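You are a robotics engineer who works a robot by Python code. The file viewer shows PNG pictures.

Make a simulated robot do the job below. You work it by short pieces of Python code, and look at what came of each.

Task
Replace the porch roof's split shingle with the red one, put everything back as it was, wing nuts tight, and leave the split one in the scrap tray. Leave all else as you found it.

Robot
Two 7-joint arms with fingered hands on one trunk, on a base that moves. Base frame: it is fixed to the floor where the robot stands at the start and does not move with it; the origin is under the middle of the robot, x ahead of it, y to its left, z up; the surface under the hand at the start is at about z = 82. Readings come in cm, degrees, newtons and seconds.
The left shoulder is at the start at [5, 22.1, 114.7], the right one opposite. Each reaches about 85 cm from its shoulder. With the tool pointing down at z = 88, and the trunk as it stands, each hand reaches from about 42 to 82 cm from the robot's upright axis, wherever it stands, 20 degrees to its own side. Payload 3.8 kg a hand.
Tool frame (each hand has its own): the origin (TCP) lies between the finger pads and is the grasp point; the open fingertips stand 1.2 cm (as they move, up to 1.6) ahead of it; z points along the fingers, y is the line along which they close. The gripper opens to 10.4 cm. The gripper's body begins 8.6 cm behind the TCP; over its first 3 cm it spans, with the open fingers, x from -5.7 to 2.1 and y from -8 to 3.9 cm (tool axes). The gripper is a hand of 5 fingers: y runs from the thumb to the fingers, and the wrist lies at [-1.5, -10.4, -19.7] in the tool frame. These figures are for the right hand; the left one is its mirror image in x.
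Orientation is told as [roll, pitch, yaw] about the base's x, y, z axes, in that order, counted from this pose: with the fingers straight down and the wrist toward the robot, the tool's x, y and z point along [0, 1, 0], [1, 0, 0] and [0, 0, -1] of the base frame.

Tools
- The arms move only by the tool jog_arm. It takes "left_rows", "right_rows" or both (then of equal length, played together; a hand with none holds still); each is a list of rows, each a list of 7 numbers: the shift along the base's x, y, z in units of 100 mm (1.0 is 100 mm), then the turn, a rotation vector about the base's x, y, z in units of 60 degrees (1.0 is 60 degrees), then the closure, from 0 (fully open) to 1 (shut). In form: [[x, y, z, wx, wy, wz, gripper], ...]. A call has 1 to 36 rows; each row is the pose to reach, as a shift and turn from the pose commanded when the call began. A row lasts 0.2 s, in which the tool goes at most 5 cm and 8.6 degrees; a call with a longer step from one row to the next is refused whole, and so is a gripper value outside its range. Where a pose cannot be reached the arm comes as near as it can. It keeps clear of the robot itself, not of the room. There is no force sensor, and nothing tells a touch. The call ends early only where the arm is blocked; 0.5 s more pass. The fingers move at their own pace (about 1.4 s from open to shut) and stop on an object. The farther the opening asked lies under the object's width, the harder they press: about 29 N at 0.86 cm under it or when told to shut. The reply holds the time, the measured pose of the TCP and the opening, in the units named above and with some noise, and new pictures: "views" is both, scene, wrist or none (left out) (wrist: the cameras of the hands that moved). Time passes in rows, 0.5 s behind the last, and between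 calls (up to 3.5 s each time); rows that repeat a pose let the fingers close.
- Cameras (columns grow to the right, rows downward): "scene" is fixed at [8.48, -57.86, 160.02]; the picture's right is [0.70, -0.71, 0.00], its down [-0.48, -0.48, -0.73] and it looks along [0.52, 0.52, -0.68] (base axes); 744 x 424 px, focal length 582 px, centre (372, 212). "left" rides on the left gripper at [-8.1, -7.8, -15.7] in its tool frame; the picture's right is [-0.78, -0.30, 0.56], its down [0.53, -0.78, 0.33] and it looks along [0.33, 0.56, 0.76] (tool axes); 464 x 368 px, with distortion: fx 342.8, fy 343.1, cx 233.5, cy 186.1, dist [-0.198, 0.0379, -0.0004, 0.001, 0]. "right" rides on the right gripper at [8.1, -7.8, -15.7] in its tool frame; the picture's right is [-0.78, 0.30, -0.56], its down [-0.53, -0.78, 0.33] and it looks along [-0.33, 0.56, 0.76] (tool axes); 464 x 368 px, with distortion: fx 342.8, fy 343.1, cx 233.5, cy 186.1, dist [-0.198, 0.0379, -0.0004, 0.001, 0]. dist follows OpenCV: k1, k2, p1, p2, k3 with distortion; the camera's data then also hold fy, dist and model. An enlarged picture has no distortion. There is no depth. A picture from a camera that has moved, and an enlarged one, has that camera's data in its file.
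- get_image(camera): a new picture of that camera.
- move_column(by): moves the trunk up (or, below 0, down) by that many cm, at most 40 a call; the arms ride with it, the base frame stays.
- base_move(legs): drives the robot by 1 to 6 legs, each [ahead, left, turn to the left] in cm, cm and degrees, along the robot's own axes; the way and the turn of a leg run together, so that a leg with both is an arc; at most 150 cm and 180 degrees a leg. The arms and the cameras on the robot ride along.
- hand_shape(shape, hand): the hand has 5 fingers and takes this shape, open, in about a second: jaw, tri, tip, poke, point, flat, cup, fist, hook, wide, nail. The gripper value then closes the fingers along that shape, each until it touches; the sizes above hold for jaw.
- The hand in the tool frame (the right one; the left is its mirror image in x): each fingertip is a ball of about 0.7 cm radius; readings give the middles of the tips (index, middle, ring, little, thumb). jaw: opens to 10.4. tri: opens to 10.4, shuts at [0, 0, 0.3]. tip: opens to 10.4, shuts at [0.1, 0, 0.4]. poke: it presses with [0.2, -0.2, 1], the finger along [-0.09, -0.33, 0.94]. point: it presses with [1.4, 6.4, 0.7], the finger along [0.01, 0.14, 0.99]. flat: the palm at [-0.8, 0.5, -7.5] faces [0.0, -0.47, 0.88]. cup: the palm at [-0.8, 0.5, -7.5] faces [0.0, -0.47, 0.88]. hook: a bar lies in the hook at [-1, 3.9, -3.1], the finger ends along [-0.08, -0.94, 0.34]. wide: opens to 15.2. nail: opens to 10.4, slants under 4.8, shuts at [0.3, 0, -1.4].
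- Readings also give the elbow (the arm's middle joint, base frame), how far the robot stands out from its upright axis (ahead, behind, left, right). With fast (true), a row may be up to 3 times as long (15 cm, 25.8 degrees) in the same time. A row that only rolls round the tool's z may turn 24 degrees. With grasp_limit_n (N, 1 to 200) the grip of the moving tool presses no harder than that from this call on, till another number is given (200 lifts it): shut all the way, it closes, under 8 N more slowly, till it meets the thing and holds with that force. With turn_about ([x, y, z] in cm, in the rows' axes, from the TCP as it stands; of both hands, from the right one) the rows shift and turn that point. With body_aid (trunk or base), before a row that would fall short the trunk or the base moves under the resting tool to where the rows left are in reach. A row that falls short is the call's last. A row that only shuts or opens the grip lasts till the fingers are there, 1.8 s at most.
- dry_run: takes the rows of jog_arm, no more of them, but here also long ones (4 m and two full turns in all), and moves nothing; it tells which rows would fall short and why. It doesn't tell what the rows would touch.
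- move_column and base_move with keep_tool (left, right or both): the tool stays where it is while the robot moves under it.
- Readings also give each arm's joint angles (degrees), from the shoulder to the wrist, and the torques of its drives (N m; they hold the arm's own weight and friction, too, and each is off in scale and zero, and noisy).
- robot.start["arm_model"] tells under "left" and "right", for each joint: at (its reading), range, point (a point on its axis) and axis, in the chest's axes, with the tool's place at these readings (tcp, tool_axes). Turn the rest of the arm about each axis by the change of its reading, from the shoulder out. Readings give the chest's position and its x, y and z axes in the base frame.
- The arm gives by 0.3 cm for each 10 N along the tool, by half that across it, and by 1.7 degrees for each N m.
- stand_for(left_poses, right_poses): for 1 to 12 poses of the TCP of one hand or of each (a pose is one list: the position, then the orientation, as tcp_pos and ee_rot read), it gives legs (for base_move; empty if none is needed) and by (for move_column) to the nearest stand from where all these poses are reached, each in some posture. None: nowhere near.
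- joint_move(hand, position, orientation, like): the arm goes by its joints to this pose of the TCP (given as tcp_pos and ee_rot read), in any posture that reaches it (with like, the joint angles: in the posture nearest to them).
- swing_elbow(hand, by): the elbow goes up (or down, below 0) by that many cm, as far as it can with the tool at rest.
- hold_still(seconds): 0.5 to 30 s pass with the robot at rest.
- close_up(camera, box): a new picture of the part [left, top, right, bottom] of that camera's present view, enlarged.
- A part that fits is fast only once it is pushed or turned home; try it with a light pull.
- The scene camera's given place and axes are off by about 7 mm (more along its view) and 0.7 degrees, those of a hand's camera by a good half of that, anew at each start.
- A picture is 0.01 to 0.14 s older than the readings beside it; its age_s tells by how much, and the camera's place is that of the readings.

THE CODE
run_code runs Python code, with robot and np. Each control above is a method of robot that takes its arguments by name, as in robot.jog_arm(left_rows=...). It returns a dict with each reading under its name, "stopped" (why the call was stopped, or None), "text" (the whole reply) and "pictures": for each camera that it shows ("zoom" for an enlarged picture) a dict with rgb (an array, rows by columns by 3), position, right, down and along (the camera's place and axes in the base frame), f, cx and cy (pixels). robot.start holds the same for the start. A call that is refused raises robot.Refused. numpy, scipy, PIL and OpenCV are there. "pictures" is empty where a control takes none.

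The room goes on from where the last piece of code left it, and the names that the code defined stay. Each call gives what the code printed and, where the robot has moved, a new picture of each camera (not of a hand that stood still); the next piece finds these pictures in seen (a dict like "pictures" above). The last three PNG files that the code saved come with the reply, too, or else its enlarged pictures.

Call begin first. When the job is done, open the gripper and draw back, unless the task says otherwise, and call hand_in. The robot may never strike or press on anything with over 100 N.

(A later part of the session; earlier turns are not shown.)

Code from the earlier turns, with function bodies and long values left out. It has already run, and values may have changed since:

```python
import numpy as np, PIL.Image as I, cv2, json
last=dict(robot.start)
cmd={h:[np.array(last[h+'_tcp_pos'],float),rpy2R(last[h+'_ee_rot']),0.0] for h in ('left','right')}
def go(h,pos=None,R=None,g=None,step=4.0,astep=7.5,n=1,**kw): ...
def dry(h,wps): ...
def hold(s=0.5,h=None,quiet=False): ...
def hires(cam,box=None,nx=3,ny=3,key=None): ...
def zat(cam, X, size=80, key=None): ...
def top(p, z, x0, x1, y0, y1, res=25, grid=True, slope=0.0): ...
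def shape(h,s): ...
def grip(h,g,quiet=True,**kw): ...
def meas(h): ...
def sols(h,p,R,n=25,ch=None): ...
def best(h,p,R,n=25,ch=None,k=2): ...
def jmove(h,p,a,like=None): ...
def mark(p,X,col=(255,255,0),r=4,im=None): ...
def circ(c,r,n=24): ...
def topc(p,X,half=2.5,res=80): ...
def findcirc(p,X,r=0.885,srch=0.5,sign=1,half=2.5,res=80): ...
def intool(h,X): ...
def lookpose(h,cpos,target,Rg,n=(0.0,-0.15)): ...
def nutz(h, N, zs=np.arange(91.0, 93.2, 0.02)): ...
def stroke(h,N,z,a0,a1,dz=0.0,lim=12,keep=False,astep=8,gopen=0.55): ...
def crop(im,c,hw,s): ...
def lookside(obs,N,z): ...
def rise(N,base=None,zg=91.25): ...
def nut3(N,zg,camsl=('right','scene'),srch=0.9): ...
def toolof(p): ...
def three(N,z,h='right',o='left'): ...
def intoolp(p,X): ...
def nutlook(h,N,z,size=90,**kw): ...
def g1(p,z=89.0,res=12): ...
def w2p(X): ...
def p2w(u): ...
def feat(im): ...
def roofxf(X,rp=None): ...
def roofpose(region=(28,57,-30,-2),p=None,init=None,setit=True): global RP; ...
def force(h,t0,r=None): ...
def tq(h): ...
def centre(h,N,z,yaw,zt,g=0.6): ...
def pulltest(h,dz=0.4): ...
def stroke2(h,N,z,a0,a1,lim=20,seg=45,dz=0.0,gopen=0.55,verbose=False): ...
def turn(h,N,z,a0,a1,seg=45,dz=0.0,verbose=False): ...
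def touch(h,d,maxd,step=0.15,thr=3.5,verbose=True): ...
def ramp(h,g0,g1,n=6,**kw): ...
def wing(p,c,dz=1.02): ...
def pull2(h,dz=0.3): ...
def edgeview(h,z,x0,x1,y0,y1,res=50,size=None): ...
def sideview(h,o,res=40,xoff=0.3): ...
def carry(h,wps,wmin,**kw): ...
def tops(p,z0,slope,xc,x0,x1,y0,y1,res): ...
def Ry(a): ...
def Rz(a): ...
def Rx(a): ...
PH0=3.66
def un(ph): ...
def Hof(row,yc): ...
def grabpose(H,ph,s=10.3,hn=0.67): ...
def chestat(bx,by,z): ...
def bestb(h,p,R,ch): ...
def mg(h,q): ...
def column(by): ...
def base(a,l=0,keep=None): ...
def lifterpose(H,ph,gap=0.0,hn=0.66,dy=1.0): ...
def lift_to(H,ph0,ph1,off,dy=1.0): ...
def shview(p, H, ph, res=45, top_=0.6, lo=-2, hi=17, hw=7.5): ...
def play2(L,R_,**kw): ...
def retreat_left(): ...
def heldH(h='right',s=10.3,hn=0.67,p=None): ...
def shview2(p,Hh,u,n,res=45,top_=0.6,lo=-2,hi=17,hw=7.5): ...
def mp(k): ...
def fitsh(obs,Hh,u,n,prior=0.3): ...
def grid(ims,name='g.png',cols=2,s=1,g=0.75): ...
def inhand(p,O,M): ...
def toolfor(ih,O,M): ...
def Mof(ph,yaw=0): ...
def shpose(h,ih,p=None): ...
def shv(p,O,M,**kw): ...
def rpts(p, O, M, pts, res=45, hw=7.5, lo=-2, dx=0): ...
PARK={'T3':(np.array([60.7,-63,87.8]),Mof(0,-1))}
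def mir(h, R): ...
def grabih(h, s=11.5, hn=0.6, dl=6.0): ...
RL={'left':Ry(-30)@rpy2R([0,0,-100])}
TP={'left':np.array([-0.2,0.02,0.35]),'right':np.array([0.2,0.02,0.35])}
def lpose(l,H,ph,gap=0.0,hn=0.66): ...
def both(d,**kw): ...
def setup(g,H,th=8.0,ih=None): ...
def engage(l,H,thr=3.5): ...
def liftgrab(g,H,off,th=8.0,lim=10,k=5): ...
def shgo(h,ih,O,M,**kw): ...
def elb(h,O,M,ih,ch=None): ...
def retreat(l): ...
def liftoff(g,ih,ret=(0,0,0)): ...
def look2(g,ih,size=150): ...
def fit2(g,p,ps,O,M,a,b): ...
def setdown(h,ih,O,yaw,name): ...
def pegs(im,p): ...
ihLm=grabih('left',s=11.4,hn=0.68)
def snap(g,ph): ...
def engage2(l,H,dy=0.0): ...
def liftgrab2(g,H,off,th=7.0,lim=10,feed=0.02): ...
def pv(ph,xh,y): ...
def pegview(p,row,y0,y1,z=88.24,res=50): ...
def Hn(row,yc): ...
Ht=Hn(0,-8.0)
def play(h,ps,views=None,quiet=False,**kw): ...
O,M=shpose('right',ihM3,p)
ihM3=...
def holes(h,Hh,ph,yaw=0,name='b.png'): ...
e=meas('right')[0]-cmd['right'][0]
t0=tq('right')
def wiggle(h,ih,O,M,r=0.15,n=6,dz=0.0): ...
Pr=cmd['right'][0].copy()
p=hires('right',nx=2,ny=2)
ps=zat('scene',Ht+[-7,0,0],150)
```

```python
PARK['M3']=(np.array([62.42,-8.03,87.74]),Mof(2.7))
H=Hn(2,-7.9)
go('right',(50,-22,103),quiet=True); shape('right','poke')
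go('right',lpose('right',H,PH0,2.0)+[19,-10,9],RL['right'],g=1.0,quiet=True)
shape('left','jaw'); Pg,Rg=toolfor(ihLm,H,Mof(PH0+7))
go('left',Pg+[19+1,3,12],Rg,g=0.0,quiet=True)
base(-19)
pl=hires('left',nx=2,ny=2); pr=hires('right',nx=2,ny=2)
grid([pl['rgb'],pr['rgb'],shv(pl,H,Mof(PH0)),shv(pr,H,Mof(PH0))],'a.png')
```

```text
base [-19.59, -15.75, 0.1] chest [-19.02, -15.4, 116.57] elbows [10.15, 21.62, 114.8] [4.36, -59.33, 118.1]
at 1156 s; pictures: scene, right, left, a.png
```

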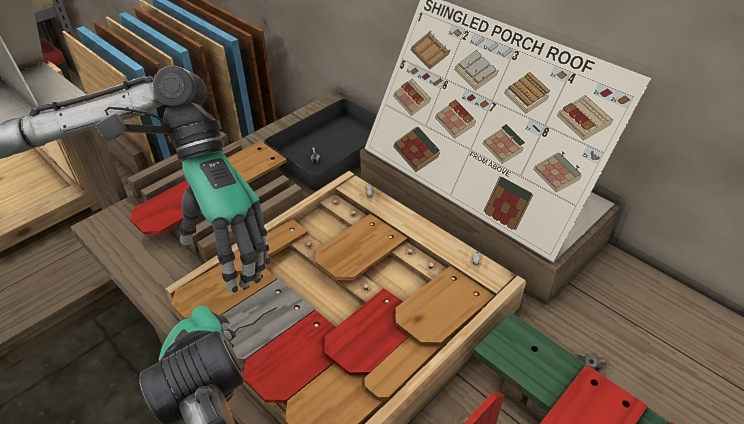

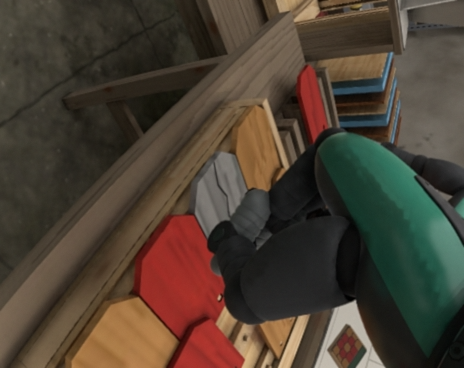

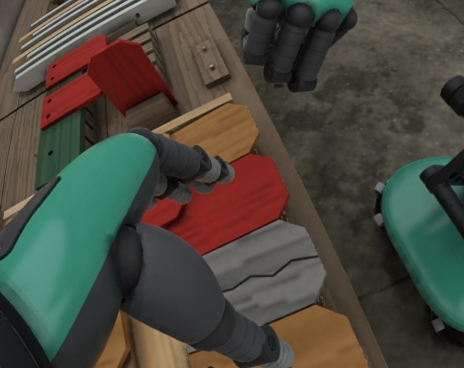

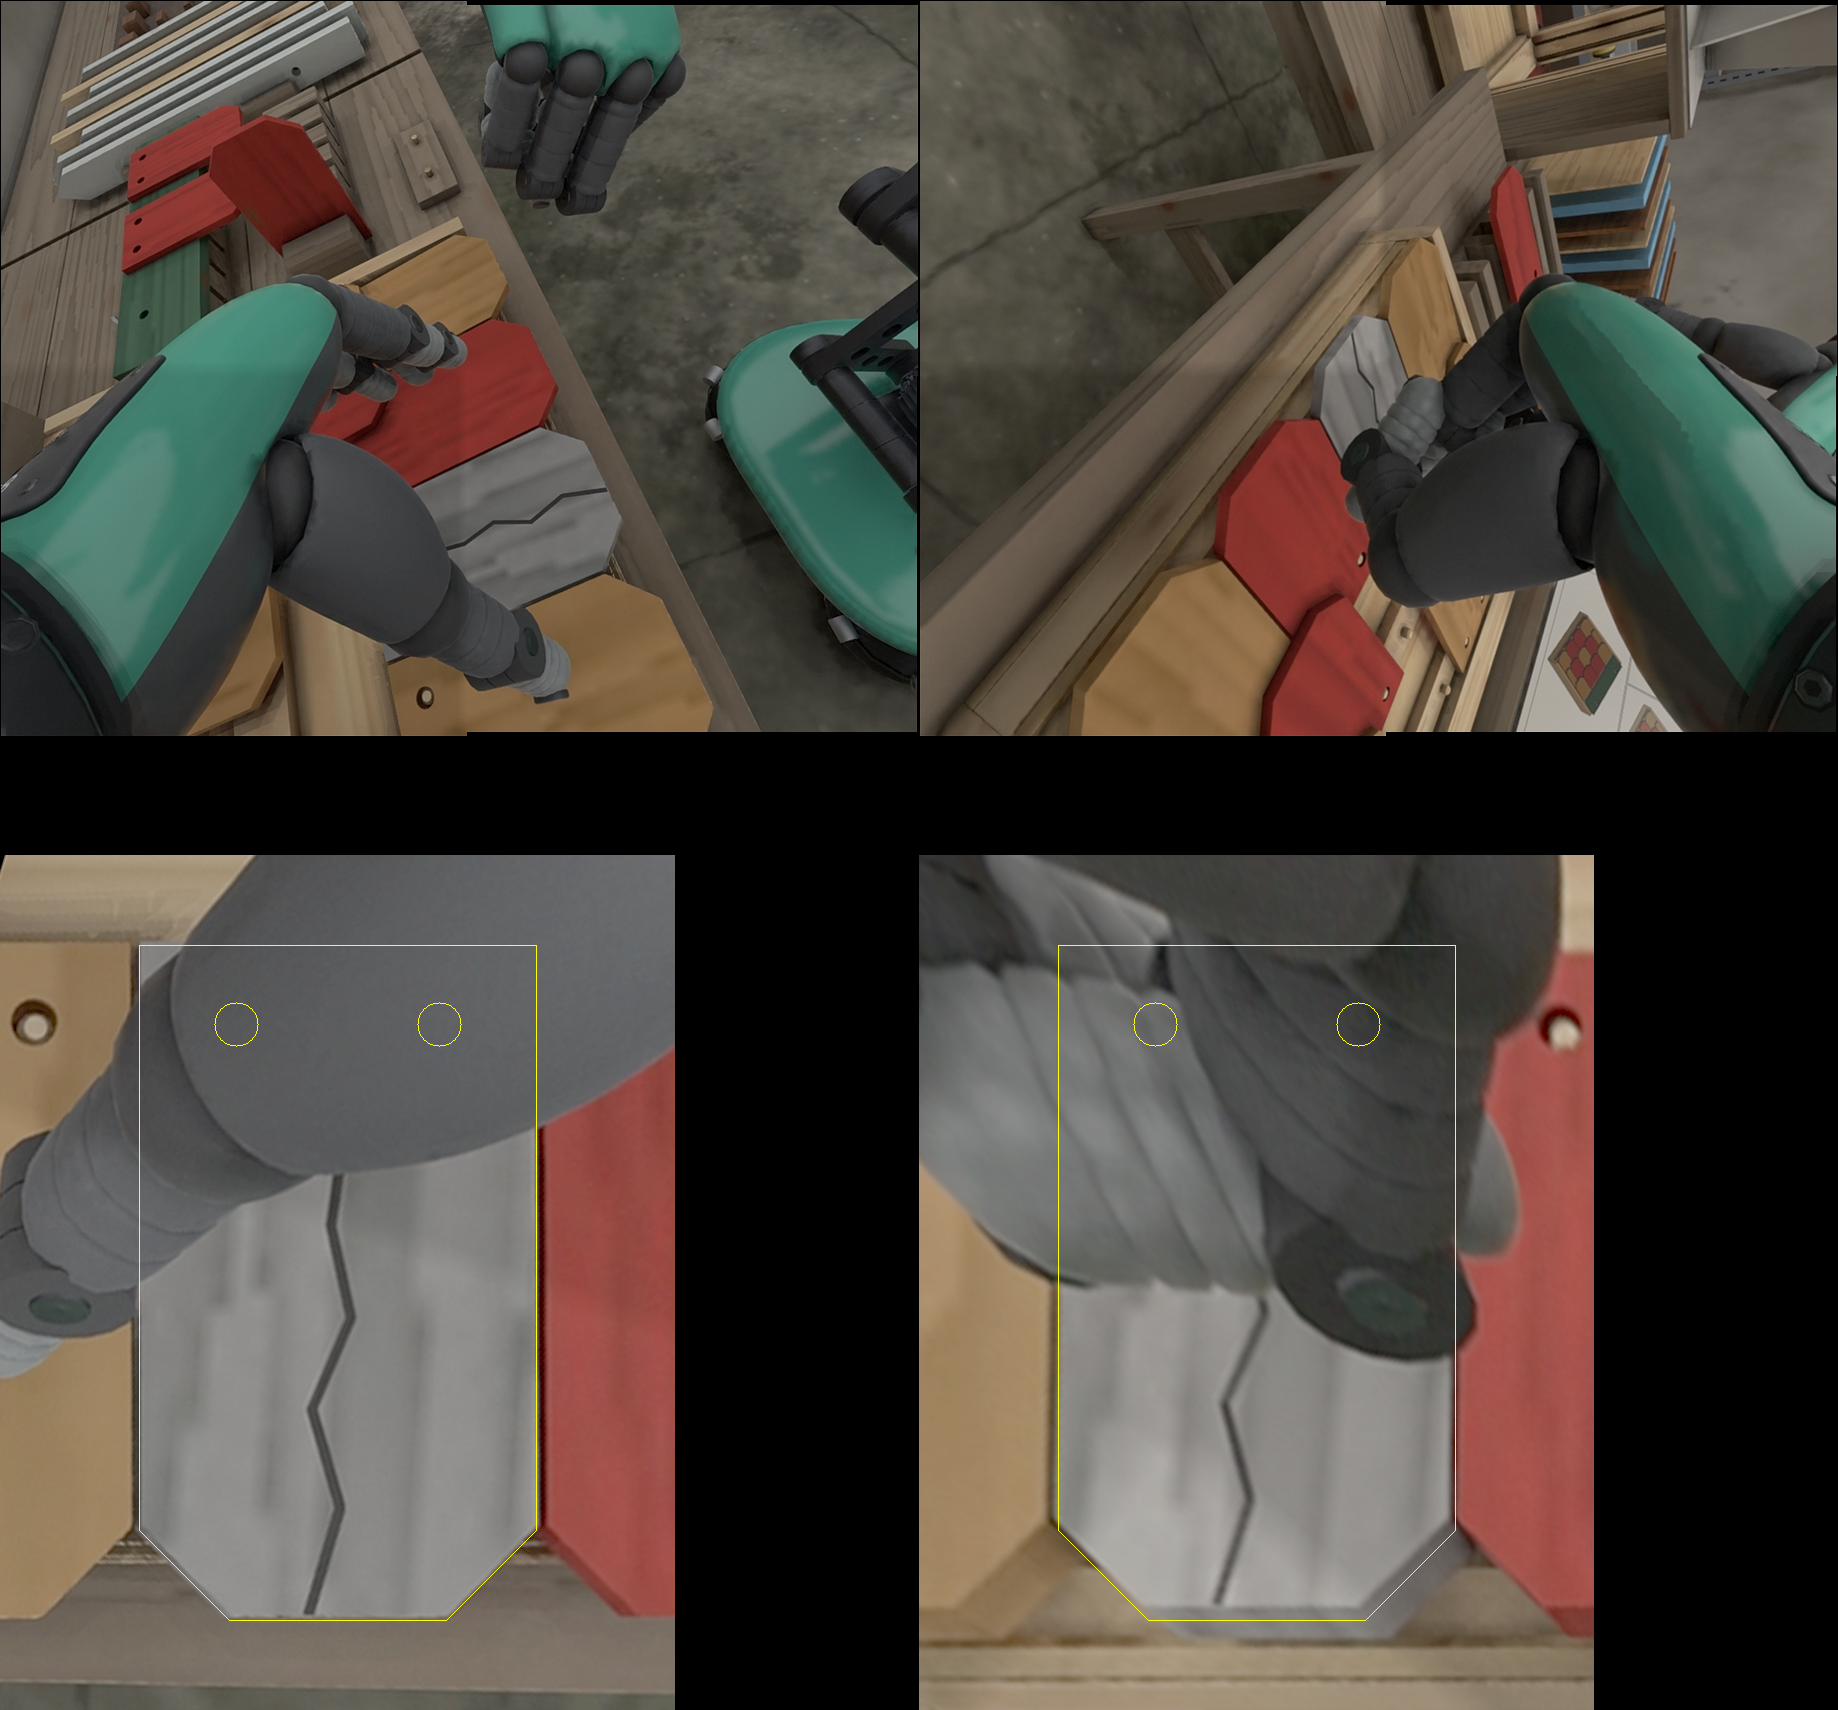

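```python
print(last['right_fingertips'],last['right_shape'])
grip('right',0.0); shape('right','poke'); hold(1.0,quiet=True); print(last['right_fingertips'])
grip('right',1.0); hold(1.0,quiet=True); print(last['right_fingertips'])
```

```text
[[0.44, -0.89, -0.17], [-0.93, -0.41, -4.68], [-2.44, -0.71, -5.55], [-3.69, -0.88, -6.21], [1.6, 0.94, -3.85]] poke
[[0.44, -0.89, -0.17], [-0.93, -0.41, -4.68], [-2.44, -0.71, -5.55], [-3.69, -0.88, -6.21], [1.6, 0.94, -3.85]]
[[0.36, -0.97, -0.11], [-0.93, -0.41, -4.68], [-2.44, -0.71, -5.55], [-3.69, -0.88, -6.21], [1.6, 0.94, -3.85]]
at 1167 s; pictures: scene
```

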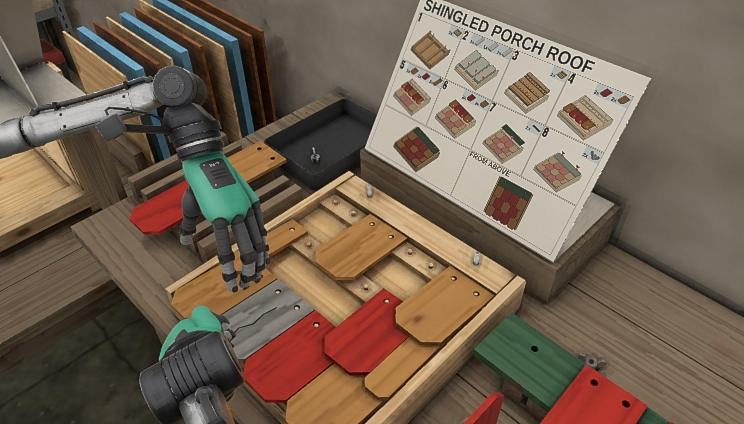

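```python
shape('right','jaw'); hold(1.0,quiet=True); print(last['right_fingertips'])
shape('right','poke'); hold(1.0,quiet=True); print(last['right_fingertips'])
grip('right',1.0); print(last['right_fingertips'])
```

```text
[[0.59, 5.85, 0.34], [-1.09, 5.88, 0.47], [-2.71, 5.9, -0.03], [-4.21, 5.41, -1.88], [-0.11, -6.02, 0.14]]
[[0.26, 0.07, 0.28], [-0.92, -0.36, -4.71], [-2.47, -0.74, -5.52], [-3.71, -0.82, -6.18], [0.72, -0.36, -4.18]]
[[0.26, 0.07, 0.28], [-0.92, -0.36, -4.71], [-2.47, -0.74, -5.52], [-3.71, -0.82, -6.18], [0.72, -0.36, -4.18]]
at 1175 s; pictures: scene
```

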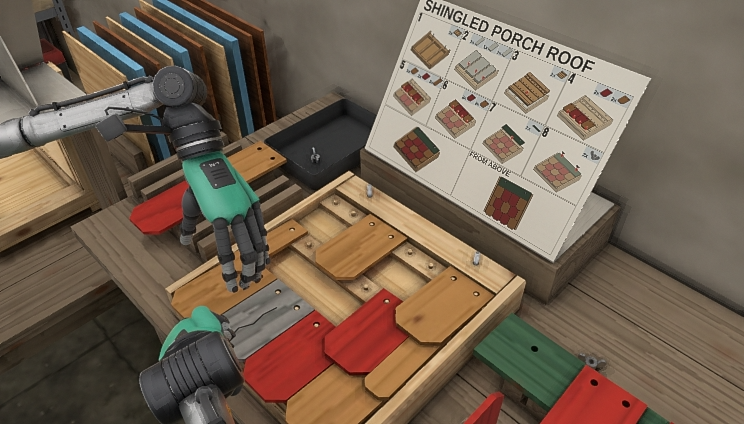

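```python
H=np.array([41.42,-7.9,87.74]); TH=8.5
RL2=Ry(-15)@RL['right']
def upose(ph,s,h,l='right',R=None):
    R=RL2 if R is None else R
    u,n=un(ph); return H+s*u+h*n+[0,-0.3,0]-R@TP[l]
ihLb=grabih('left',s=11.0,hn=0.6); Pg,Rg=toolfor(ihLb,H,Mof(PH0+TH))
print(dry('right',[(upose(PH0,18,3),RL2),(upose(PH0,18,-1.4),RL2),(upose(PH0,14.7,-1.4),RL2)]))
go('right',upose(PH0,18.5,3),RL2,step=2.5,quiet=True)
go('left',Pg+[1,0,6],Rg,step=3,quiet=True); go('left',Pg+[0,0,1.0],step=1.5,quiet=True); t0=tq('left'); go('left',Pg,step=0.4,quiet=True); print(force('left',t0),meas('left')[0]-Pg)
go('right',upose(PH0,18,-1.4),RL2,step=1.5,quiet=True); t0=tq('right'); go('right',upose(PH0,16,-1.4),step=1,quiet=True); print(force('right',t0),meas('right')[0]-cmd['right'][0])
pl=hires('left',nx=2,ny=2); pr=hires('right',nx=2,ny=2); ps=zat('scene',H+[-14,0,0],120)
grid([shv(pl,H,Mof(PH0)),pr['rgb'],ps['rgb']],'a.png')
```

```text
every row is in reach
right fingertips at the last pose, as now bent (base frame): [[26.6, -8.1, 87.4], [23.9, -8.4, 91.7], [24.4, -8.4, 93.5], [24.9, -8.3, 94.7], [23.2, -8.5, 90.3]]
[-0.35 -0.27 -0.58] [ 0.12  0.19 -0.01]
[-0.13 -0.6   1.13] [-0.08  0.23 -0.01]
at 1188 s; pictures: scene, right, left, a.png
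```

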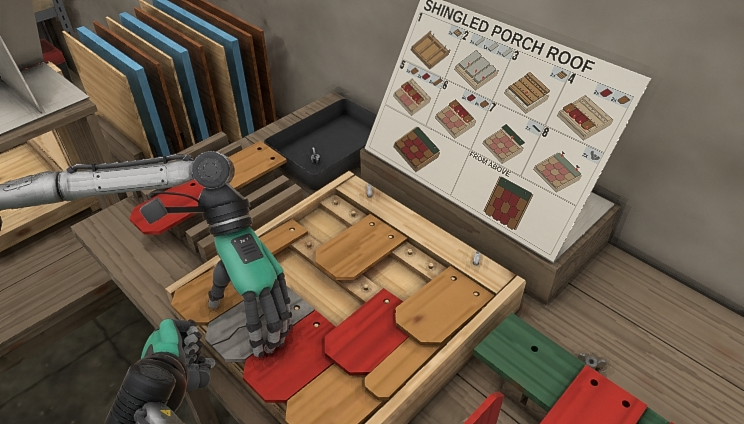

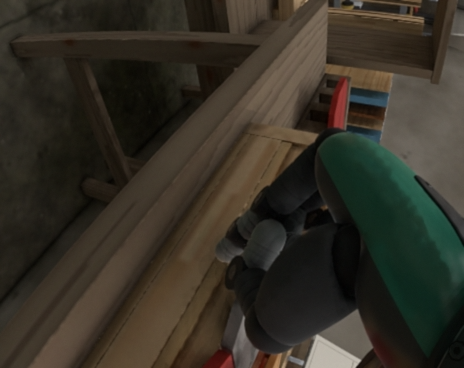

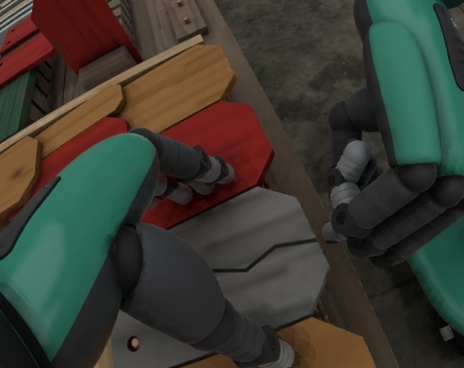

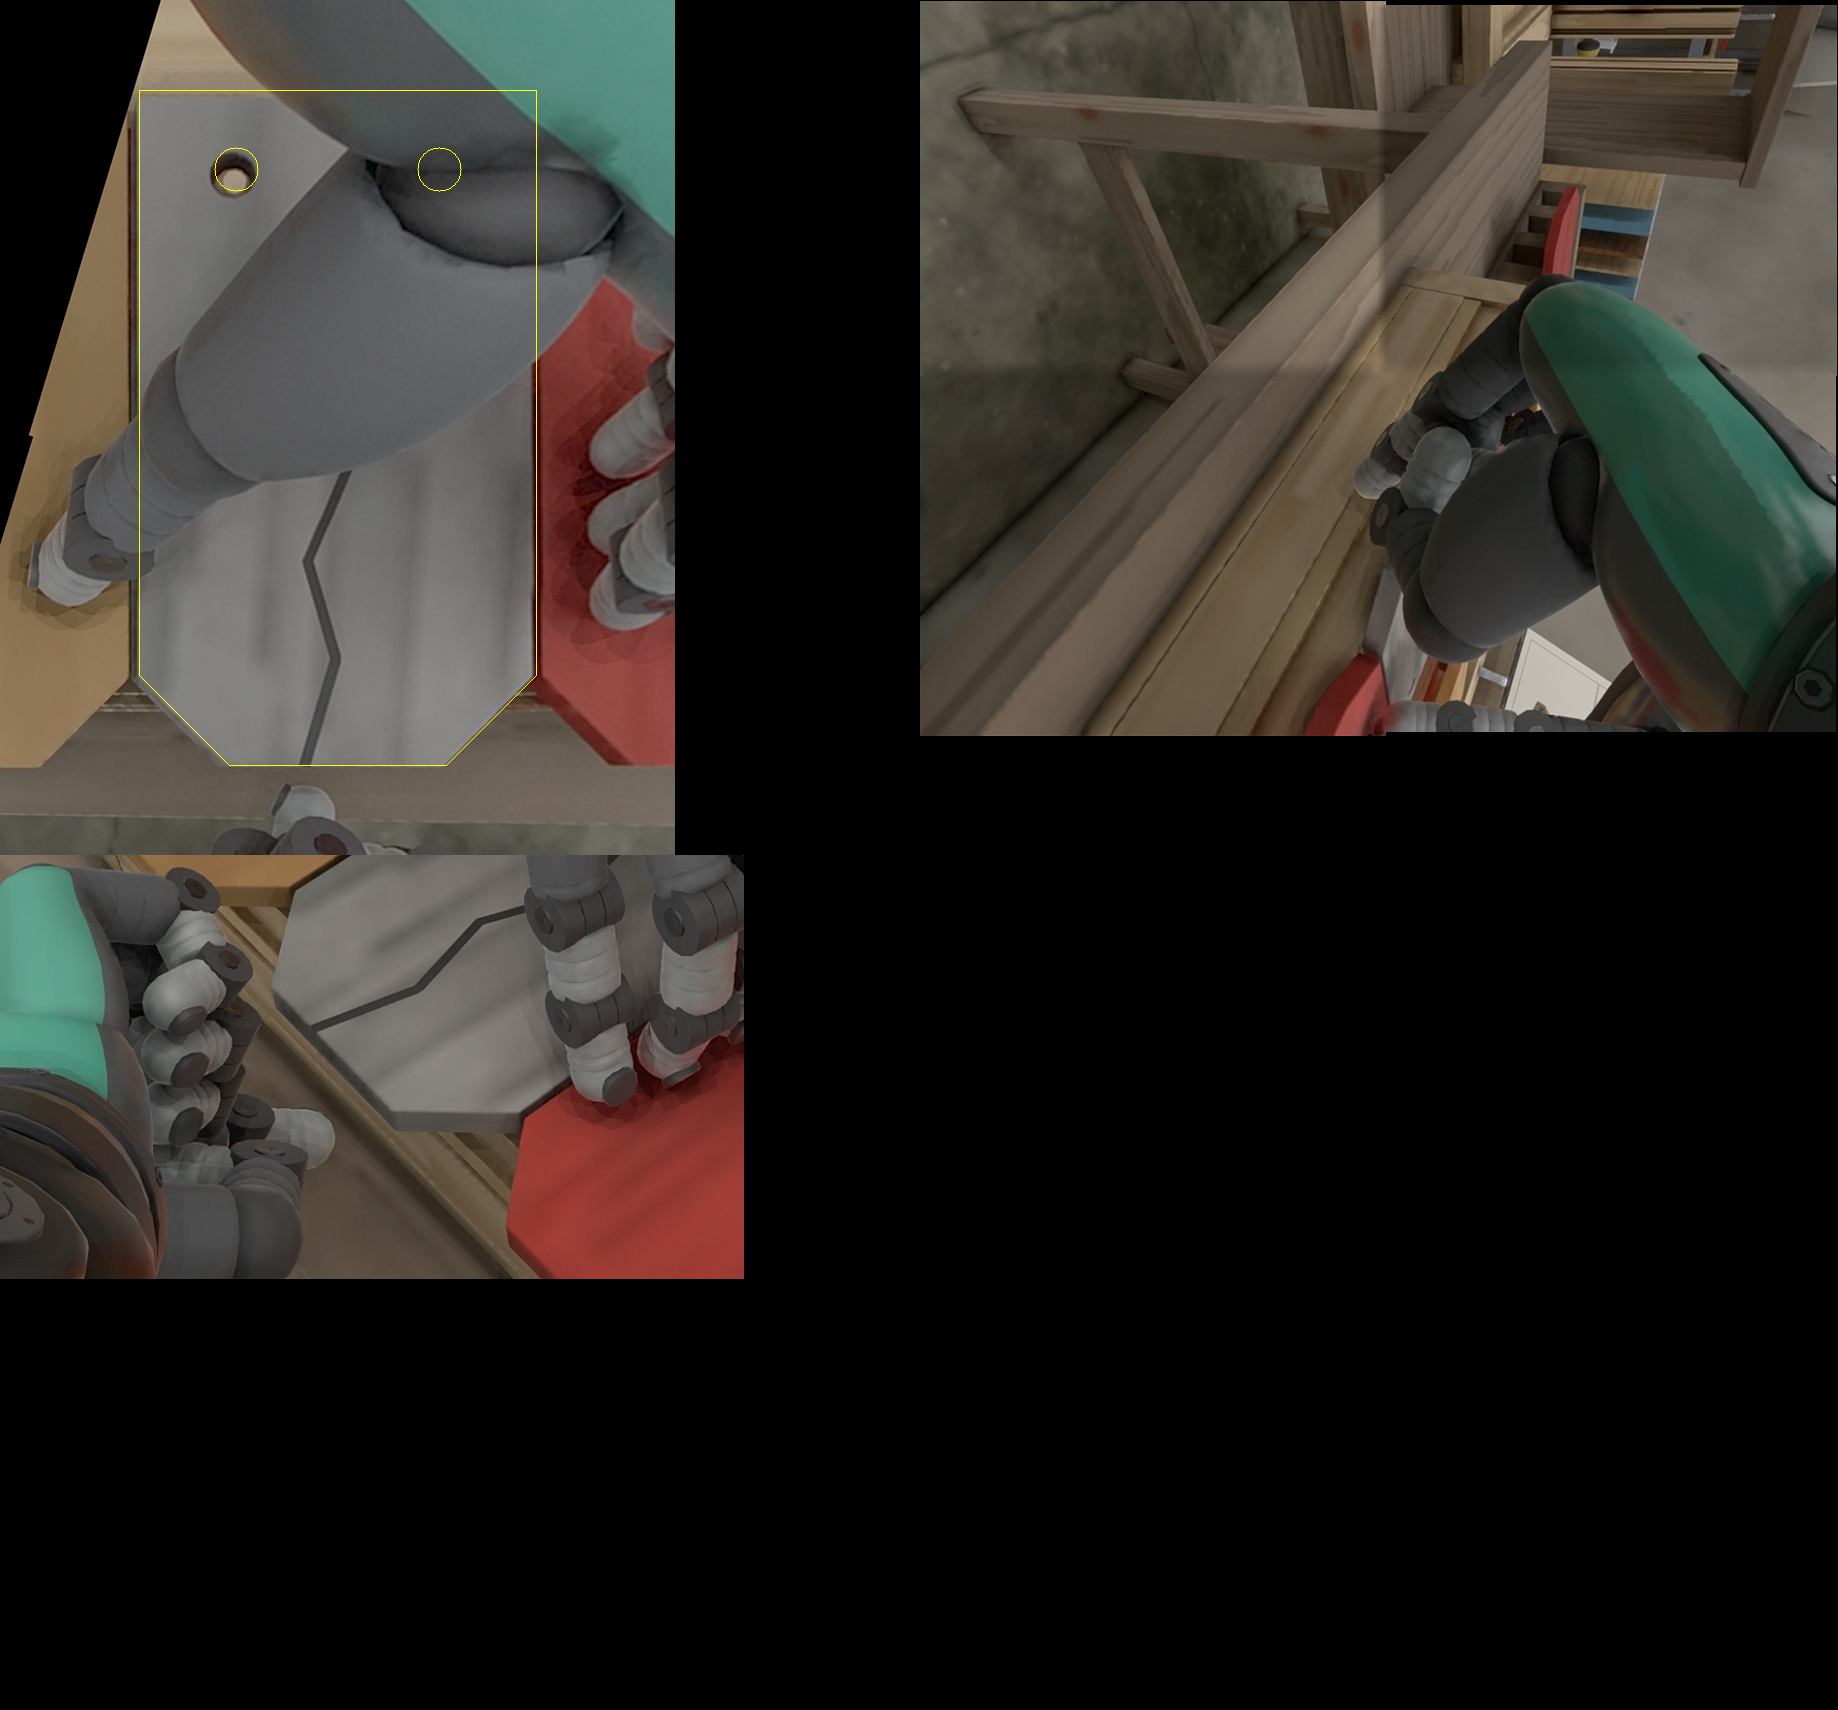

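```python
t0=tq('right'); go('right',upose(PH0,14.65,-1.4),step=0.4,quiet=True); print(force('right',t0))
L=[(upose(PH0,14.65,-1.05),RL2,1.0)]+[(upose(PH0+a,14.65,-1.05),RL2,1.0) for a in np.linspace(0,TH,8)[1:]]
play('right',L,quiet=True); print(force('right',t0),last['right_fingertips'][0])
pl=hires('left',nx=2,ny=2); pr=hires('right',nx=2,ny=2); ps=zat('scene',H+[-7,0,1],170)
grid([shv(pl,H,Mof(PH0+TH)),shv(ps,H,Mof(PH0+TH)),pr['rgb'],ps['rgb']],'a.png')
```

```text
[ 2.59  3.54 -3.32]
[ 2.76  2.69 -1.8 ] [0.26, 0.07, 0.28]
at 1196 s; pictures: scene, right, a.png
```

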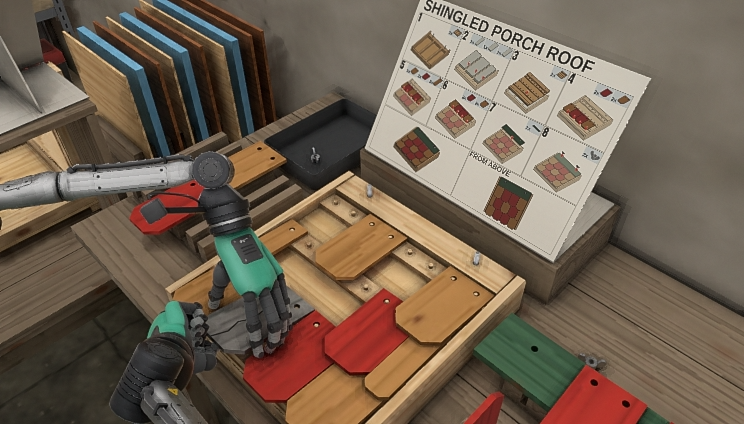

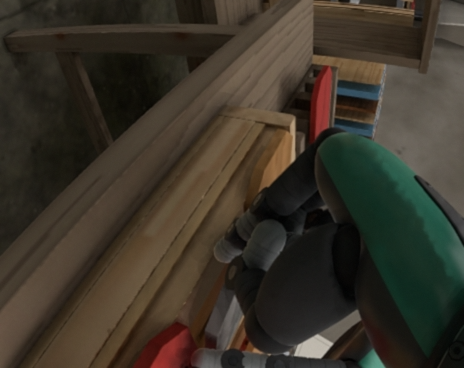

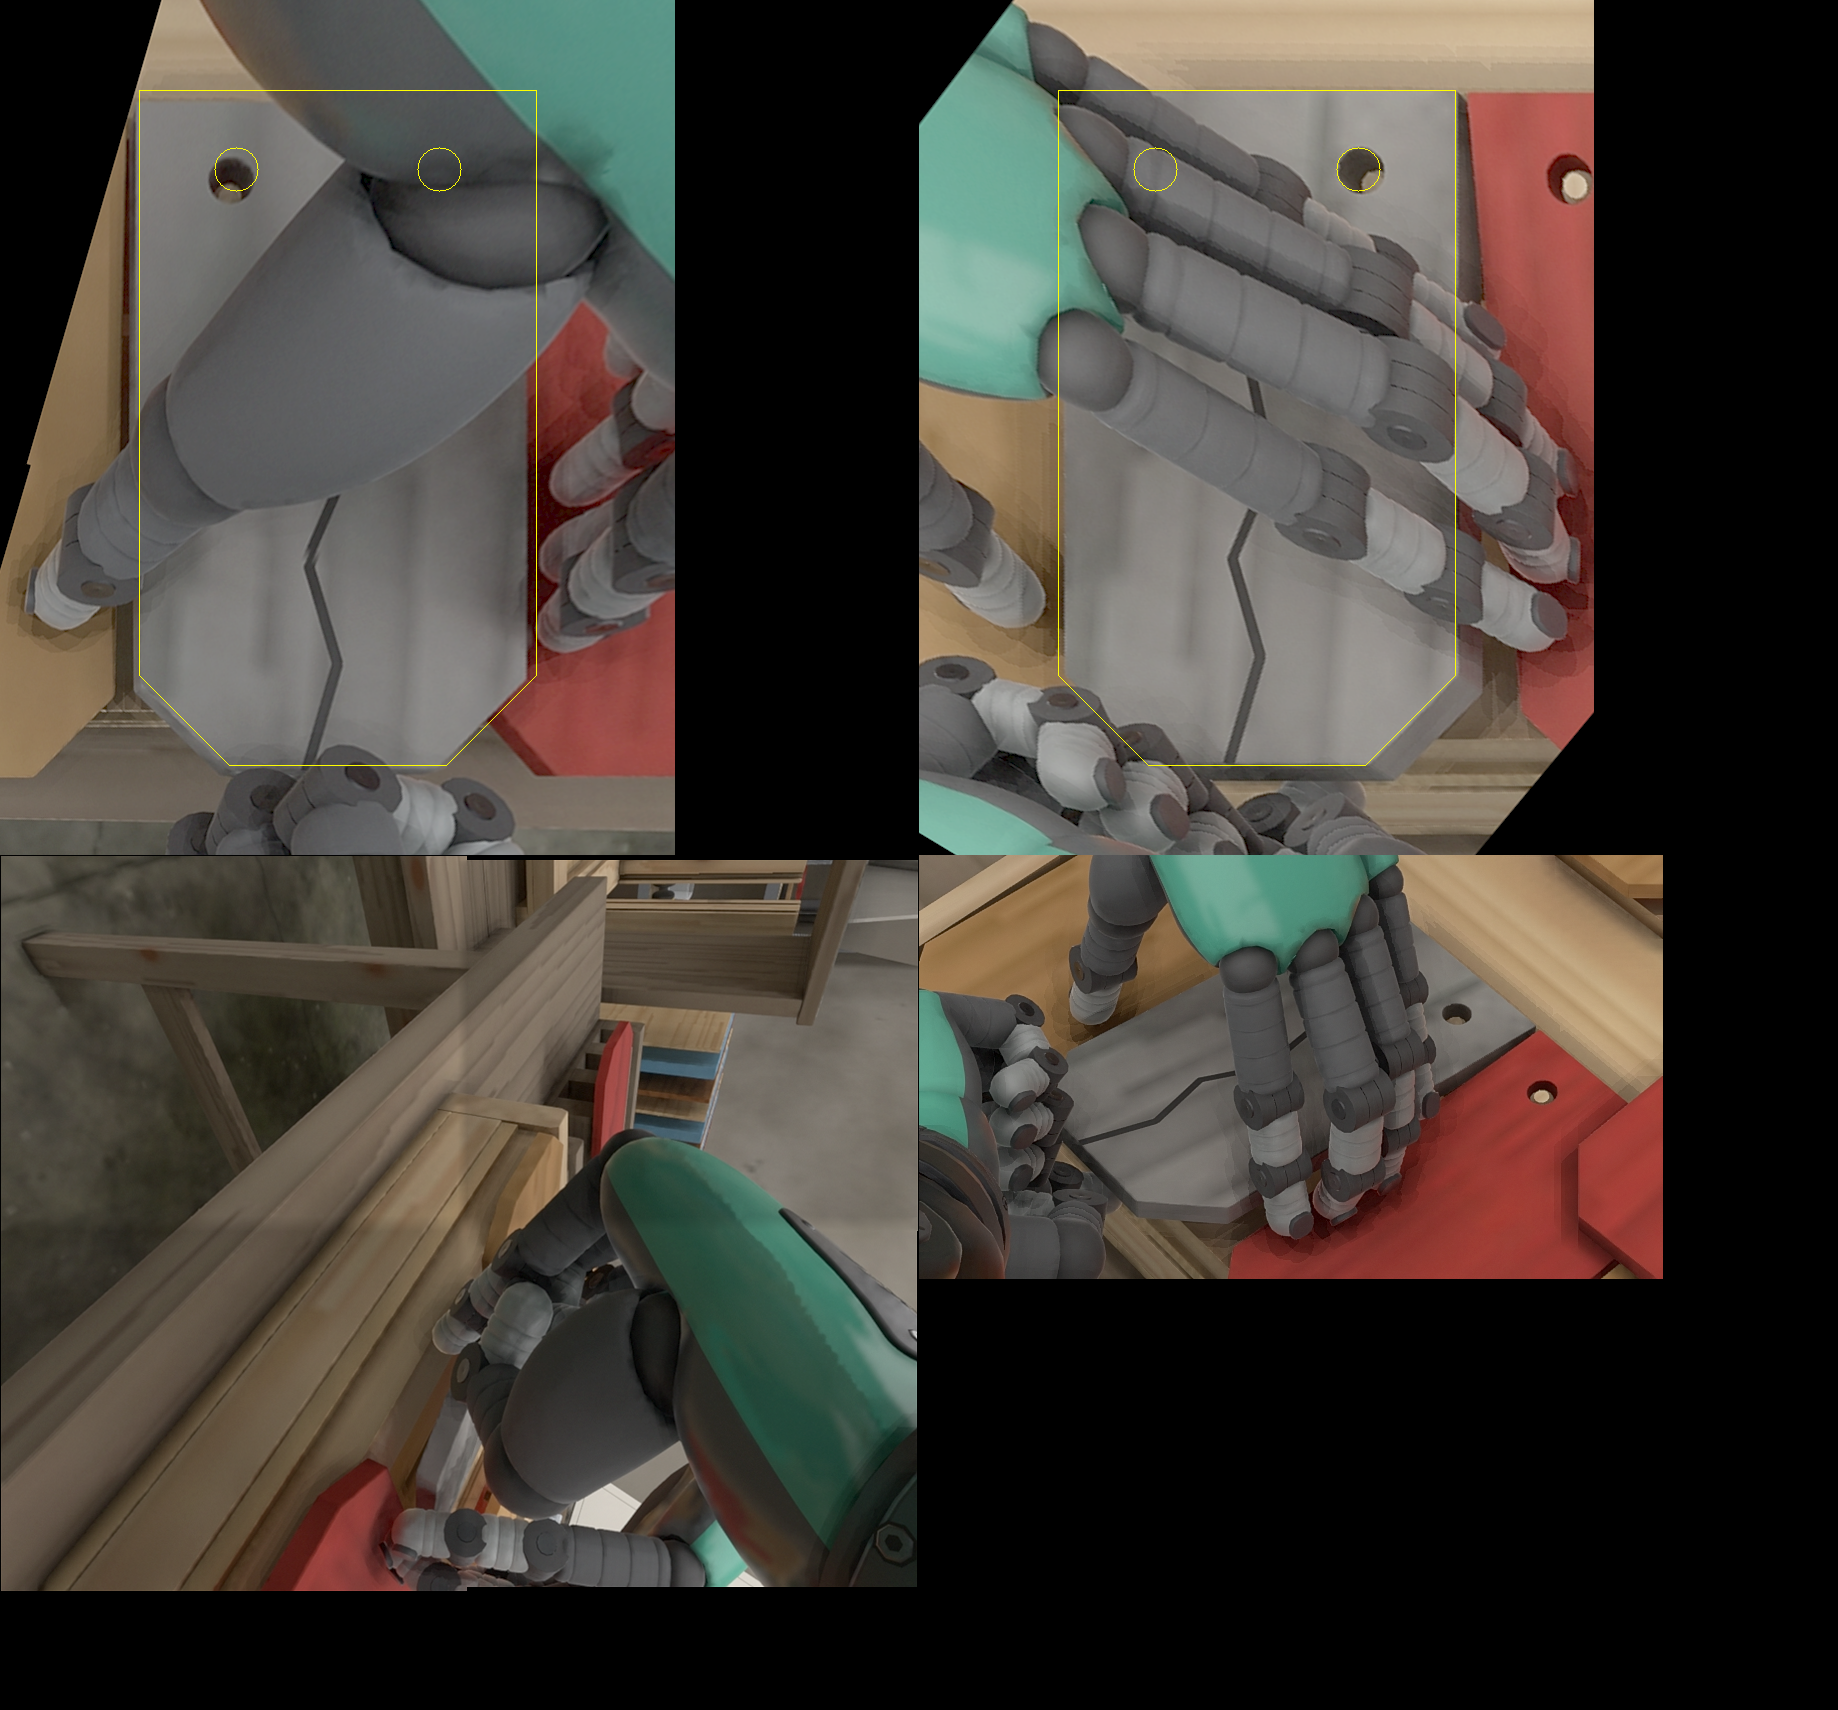

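```python
go('right',upose(PH0+TH+0.9,14.65,-1.05),step=0.2,quiet=True)
r=play('left',[(cmd['left'][0],cmd['left'][1],1.0)]*6,quiet=True,grasp_limit_n=12); print(r['left_grip_width'],r['left_fingertips'])
if 8.2<r['left_grip_width']<9.4:
    go('right',cmd['right'][0]+[-1.5,0,-0.6],step=0.6,quiet=True); go('right',cmd['right'][0]+[-3,-4,3],quiet=True)
    P0=cmd['left'][0].copy(); go('left',P0+[-0.05,0,0.8],step=0.3,quiet=True); go('left',P0+[-0.2,0,3],step=0.8,quiet=True)
    go('right',(22,-32,103),RL['right'],quiet=True); hold(0.5,quiet=True); print(last['left_grip_width'],last['left_fingertips'])
    p,ps,O,M=look2('left',ihLb)
```

```text
8.84 [[-0.6, 4.85, 0.46], [0.99, 4.9, 0.43], [2.83, 4.92, -0.01], [4.27, 4.52, -1.35], [-0.11, -4.99, 0.43]]
8.84 [[-0.6, 4.85, 0.46], [1.07, 4.8, 0.42], [2.72, 4.93, 0.03], [4.27, 4.52, -1.35], [0.0, -5.02, 0.32]]
at 1207 s; pictures: scene, right, left, a.png
```

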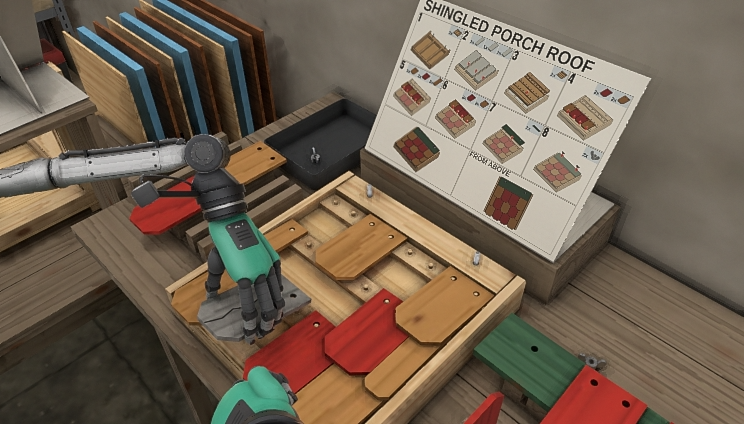

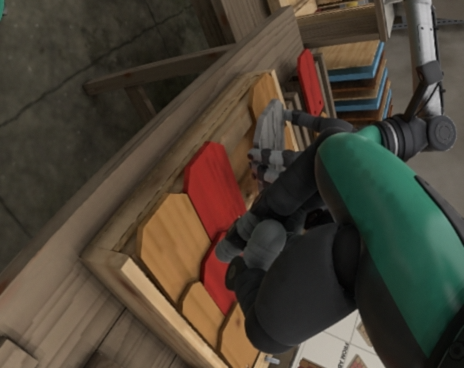

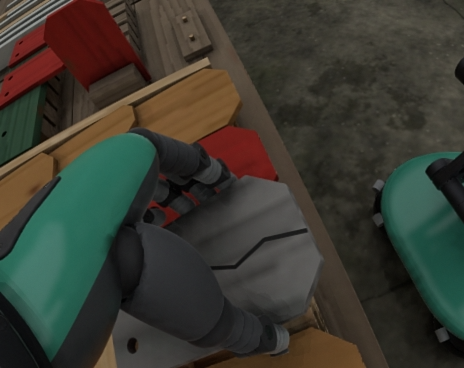

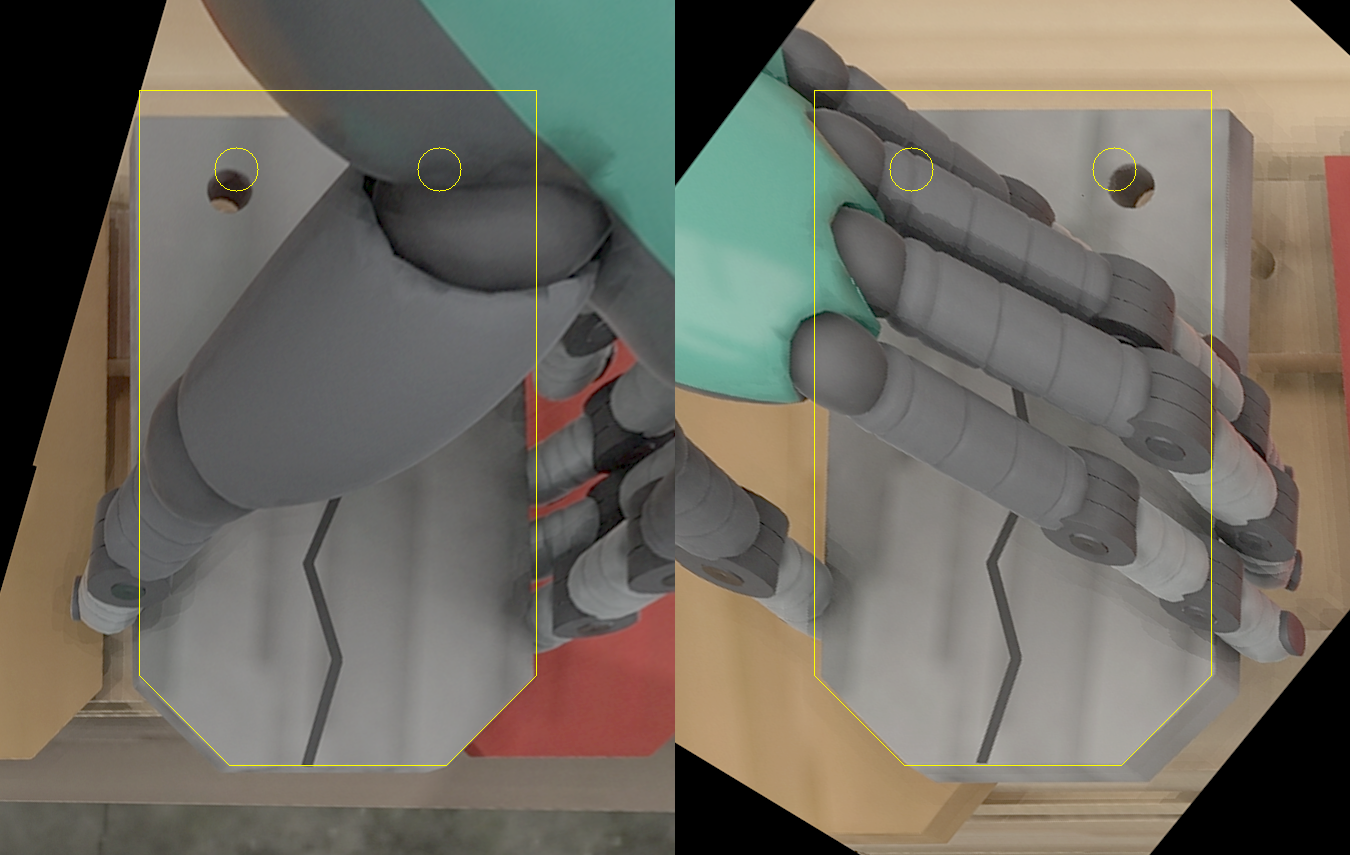

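```python
ihB2=fit2('left',p,ps,O,M,{'ol':(229,191),'hl':(136,117),'tr':(440,766),'sr':(535,676)},{'hr':(1228,110),'or':(1132,185),'tl':(901,763),'tr':(1117,764),'sl':(814,672)})
carry('left',[toolfor(ihB2,np.array(O_,float),Mof(ph)) for O_,ph in [((41.5,-7.9,95),12),((42,4,96),6)]],8.0,step=3)
base(17)
ok=carry('left',[toolfor(ihB2,np.array(O_,float),Mof(ph,-1)) for O_,ph in [((59.5,14.2,94),4),((59.5,14.2,89.3),2)]],8.0,step=2.5); hold(0.5,quiet=True); print(last['left_elbow'])
p,ps,O,M=look2('left',ihB2); print(O)
grid([shv(p,O,M),shv(ps,O,M),p['rgb'],top(p,87.3,40,62,3,25,res=35)],'a.png')
```

```text
shift (to tail, right, up) [-0.   -0.04 -0.18] turn (roll, pitch+ = tail down, yaw) [ 0.47 -2.32 -0.41] res [0.03 0.01 0.06 0.06 0.04 0.01 0.01 0.03 0.06]
O [41.08 -7.89 90.37] pitch 14.203259203798424 ih [11.04  0.03  0.03]
carried [31.14  4.06 97.86] [-9.7, 0.6, -89.5] 8.93
base [-3.34, -15.81, 0.1] chest [-2.49, -15.48, 116.67] elbows [22.15, 26.98, 112.9] [9.54, -65.89, 117.81]
carried [48.76 14.52 90.35] [-5.8, 0.4, -90.3] 8.75
[19.71, 29.24, 110.8]
[59.79 14.17 89.25]
at 1216 s; pictures: scene, right, left, a.png
```

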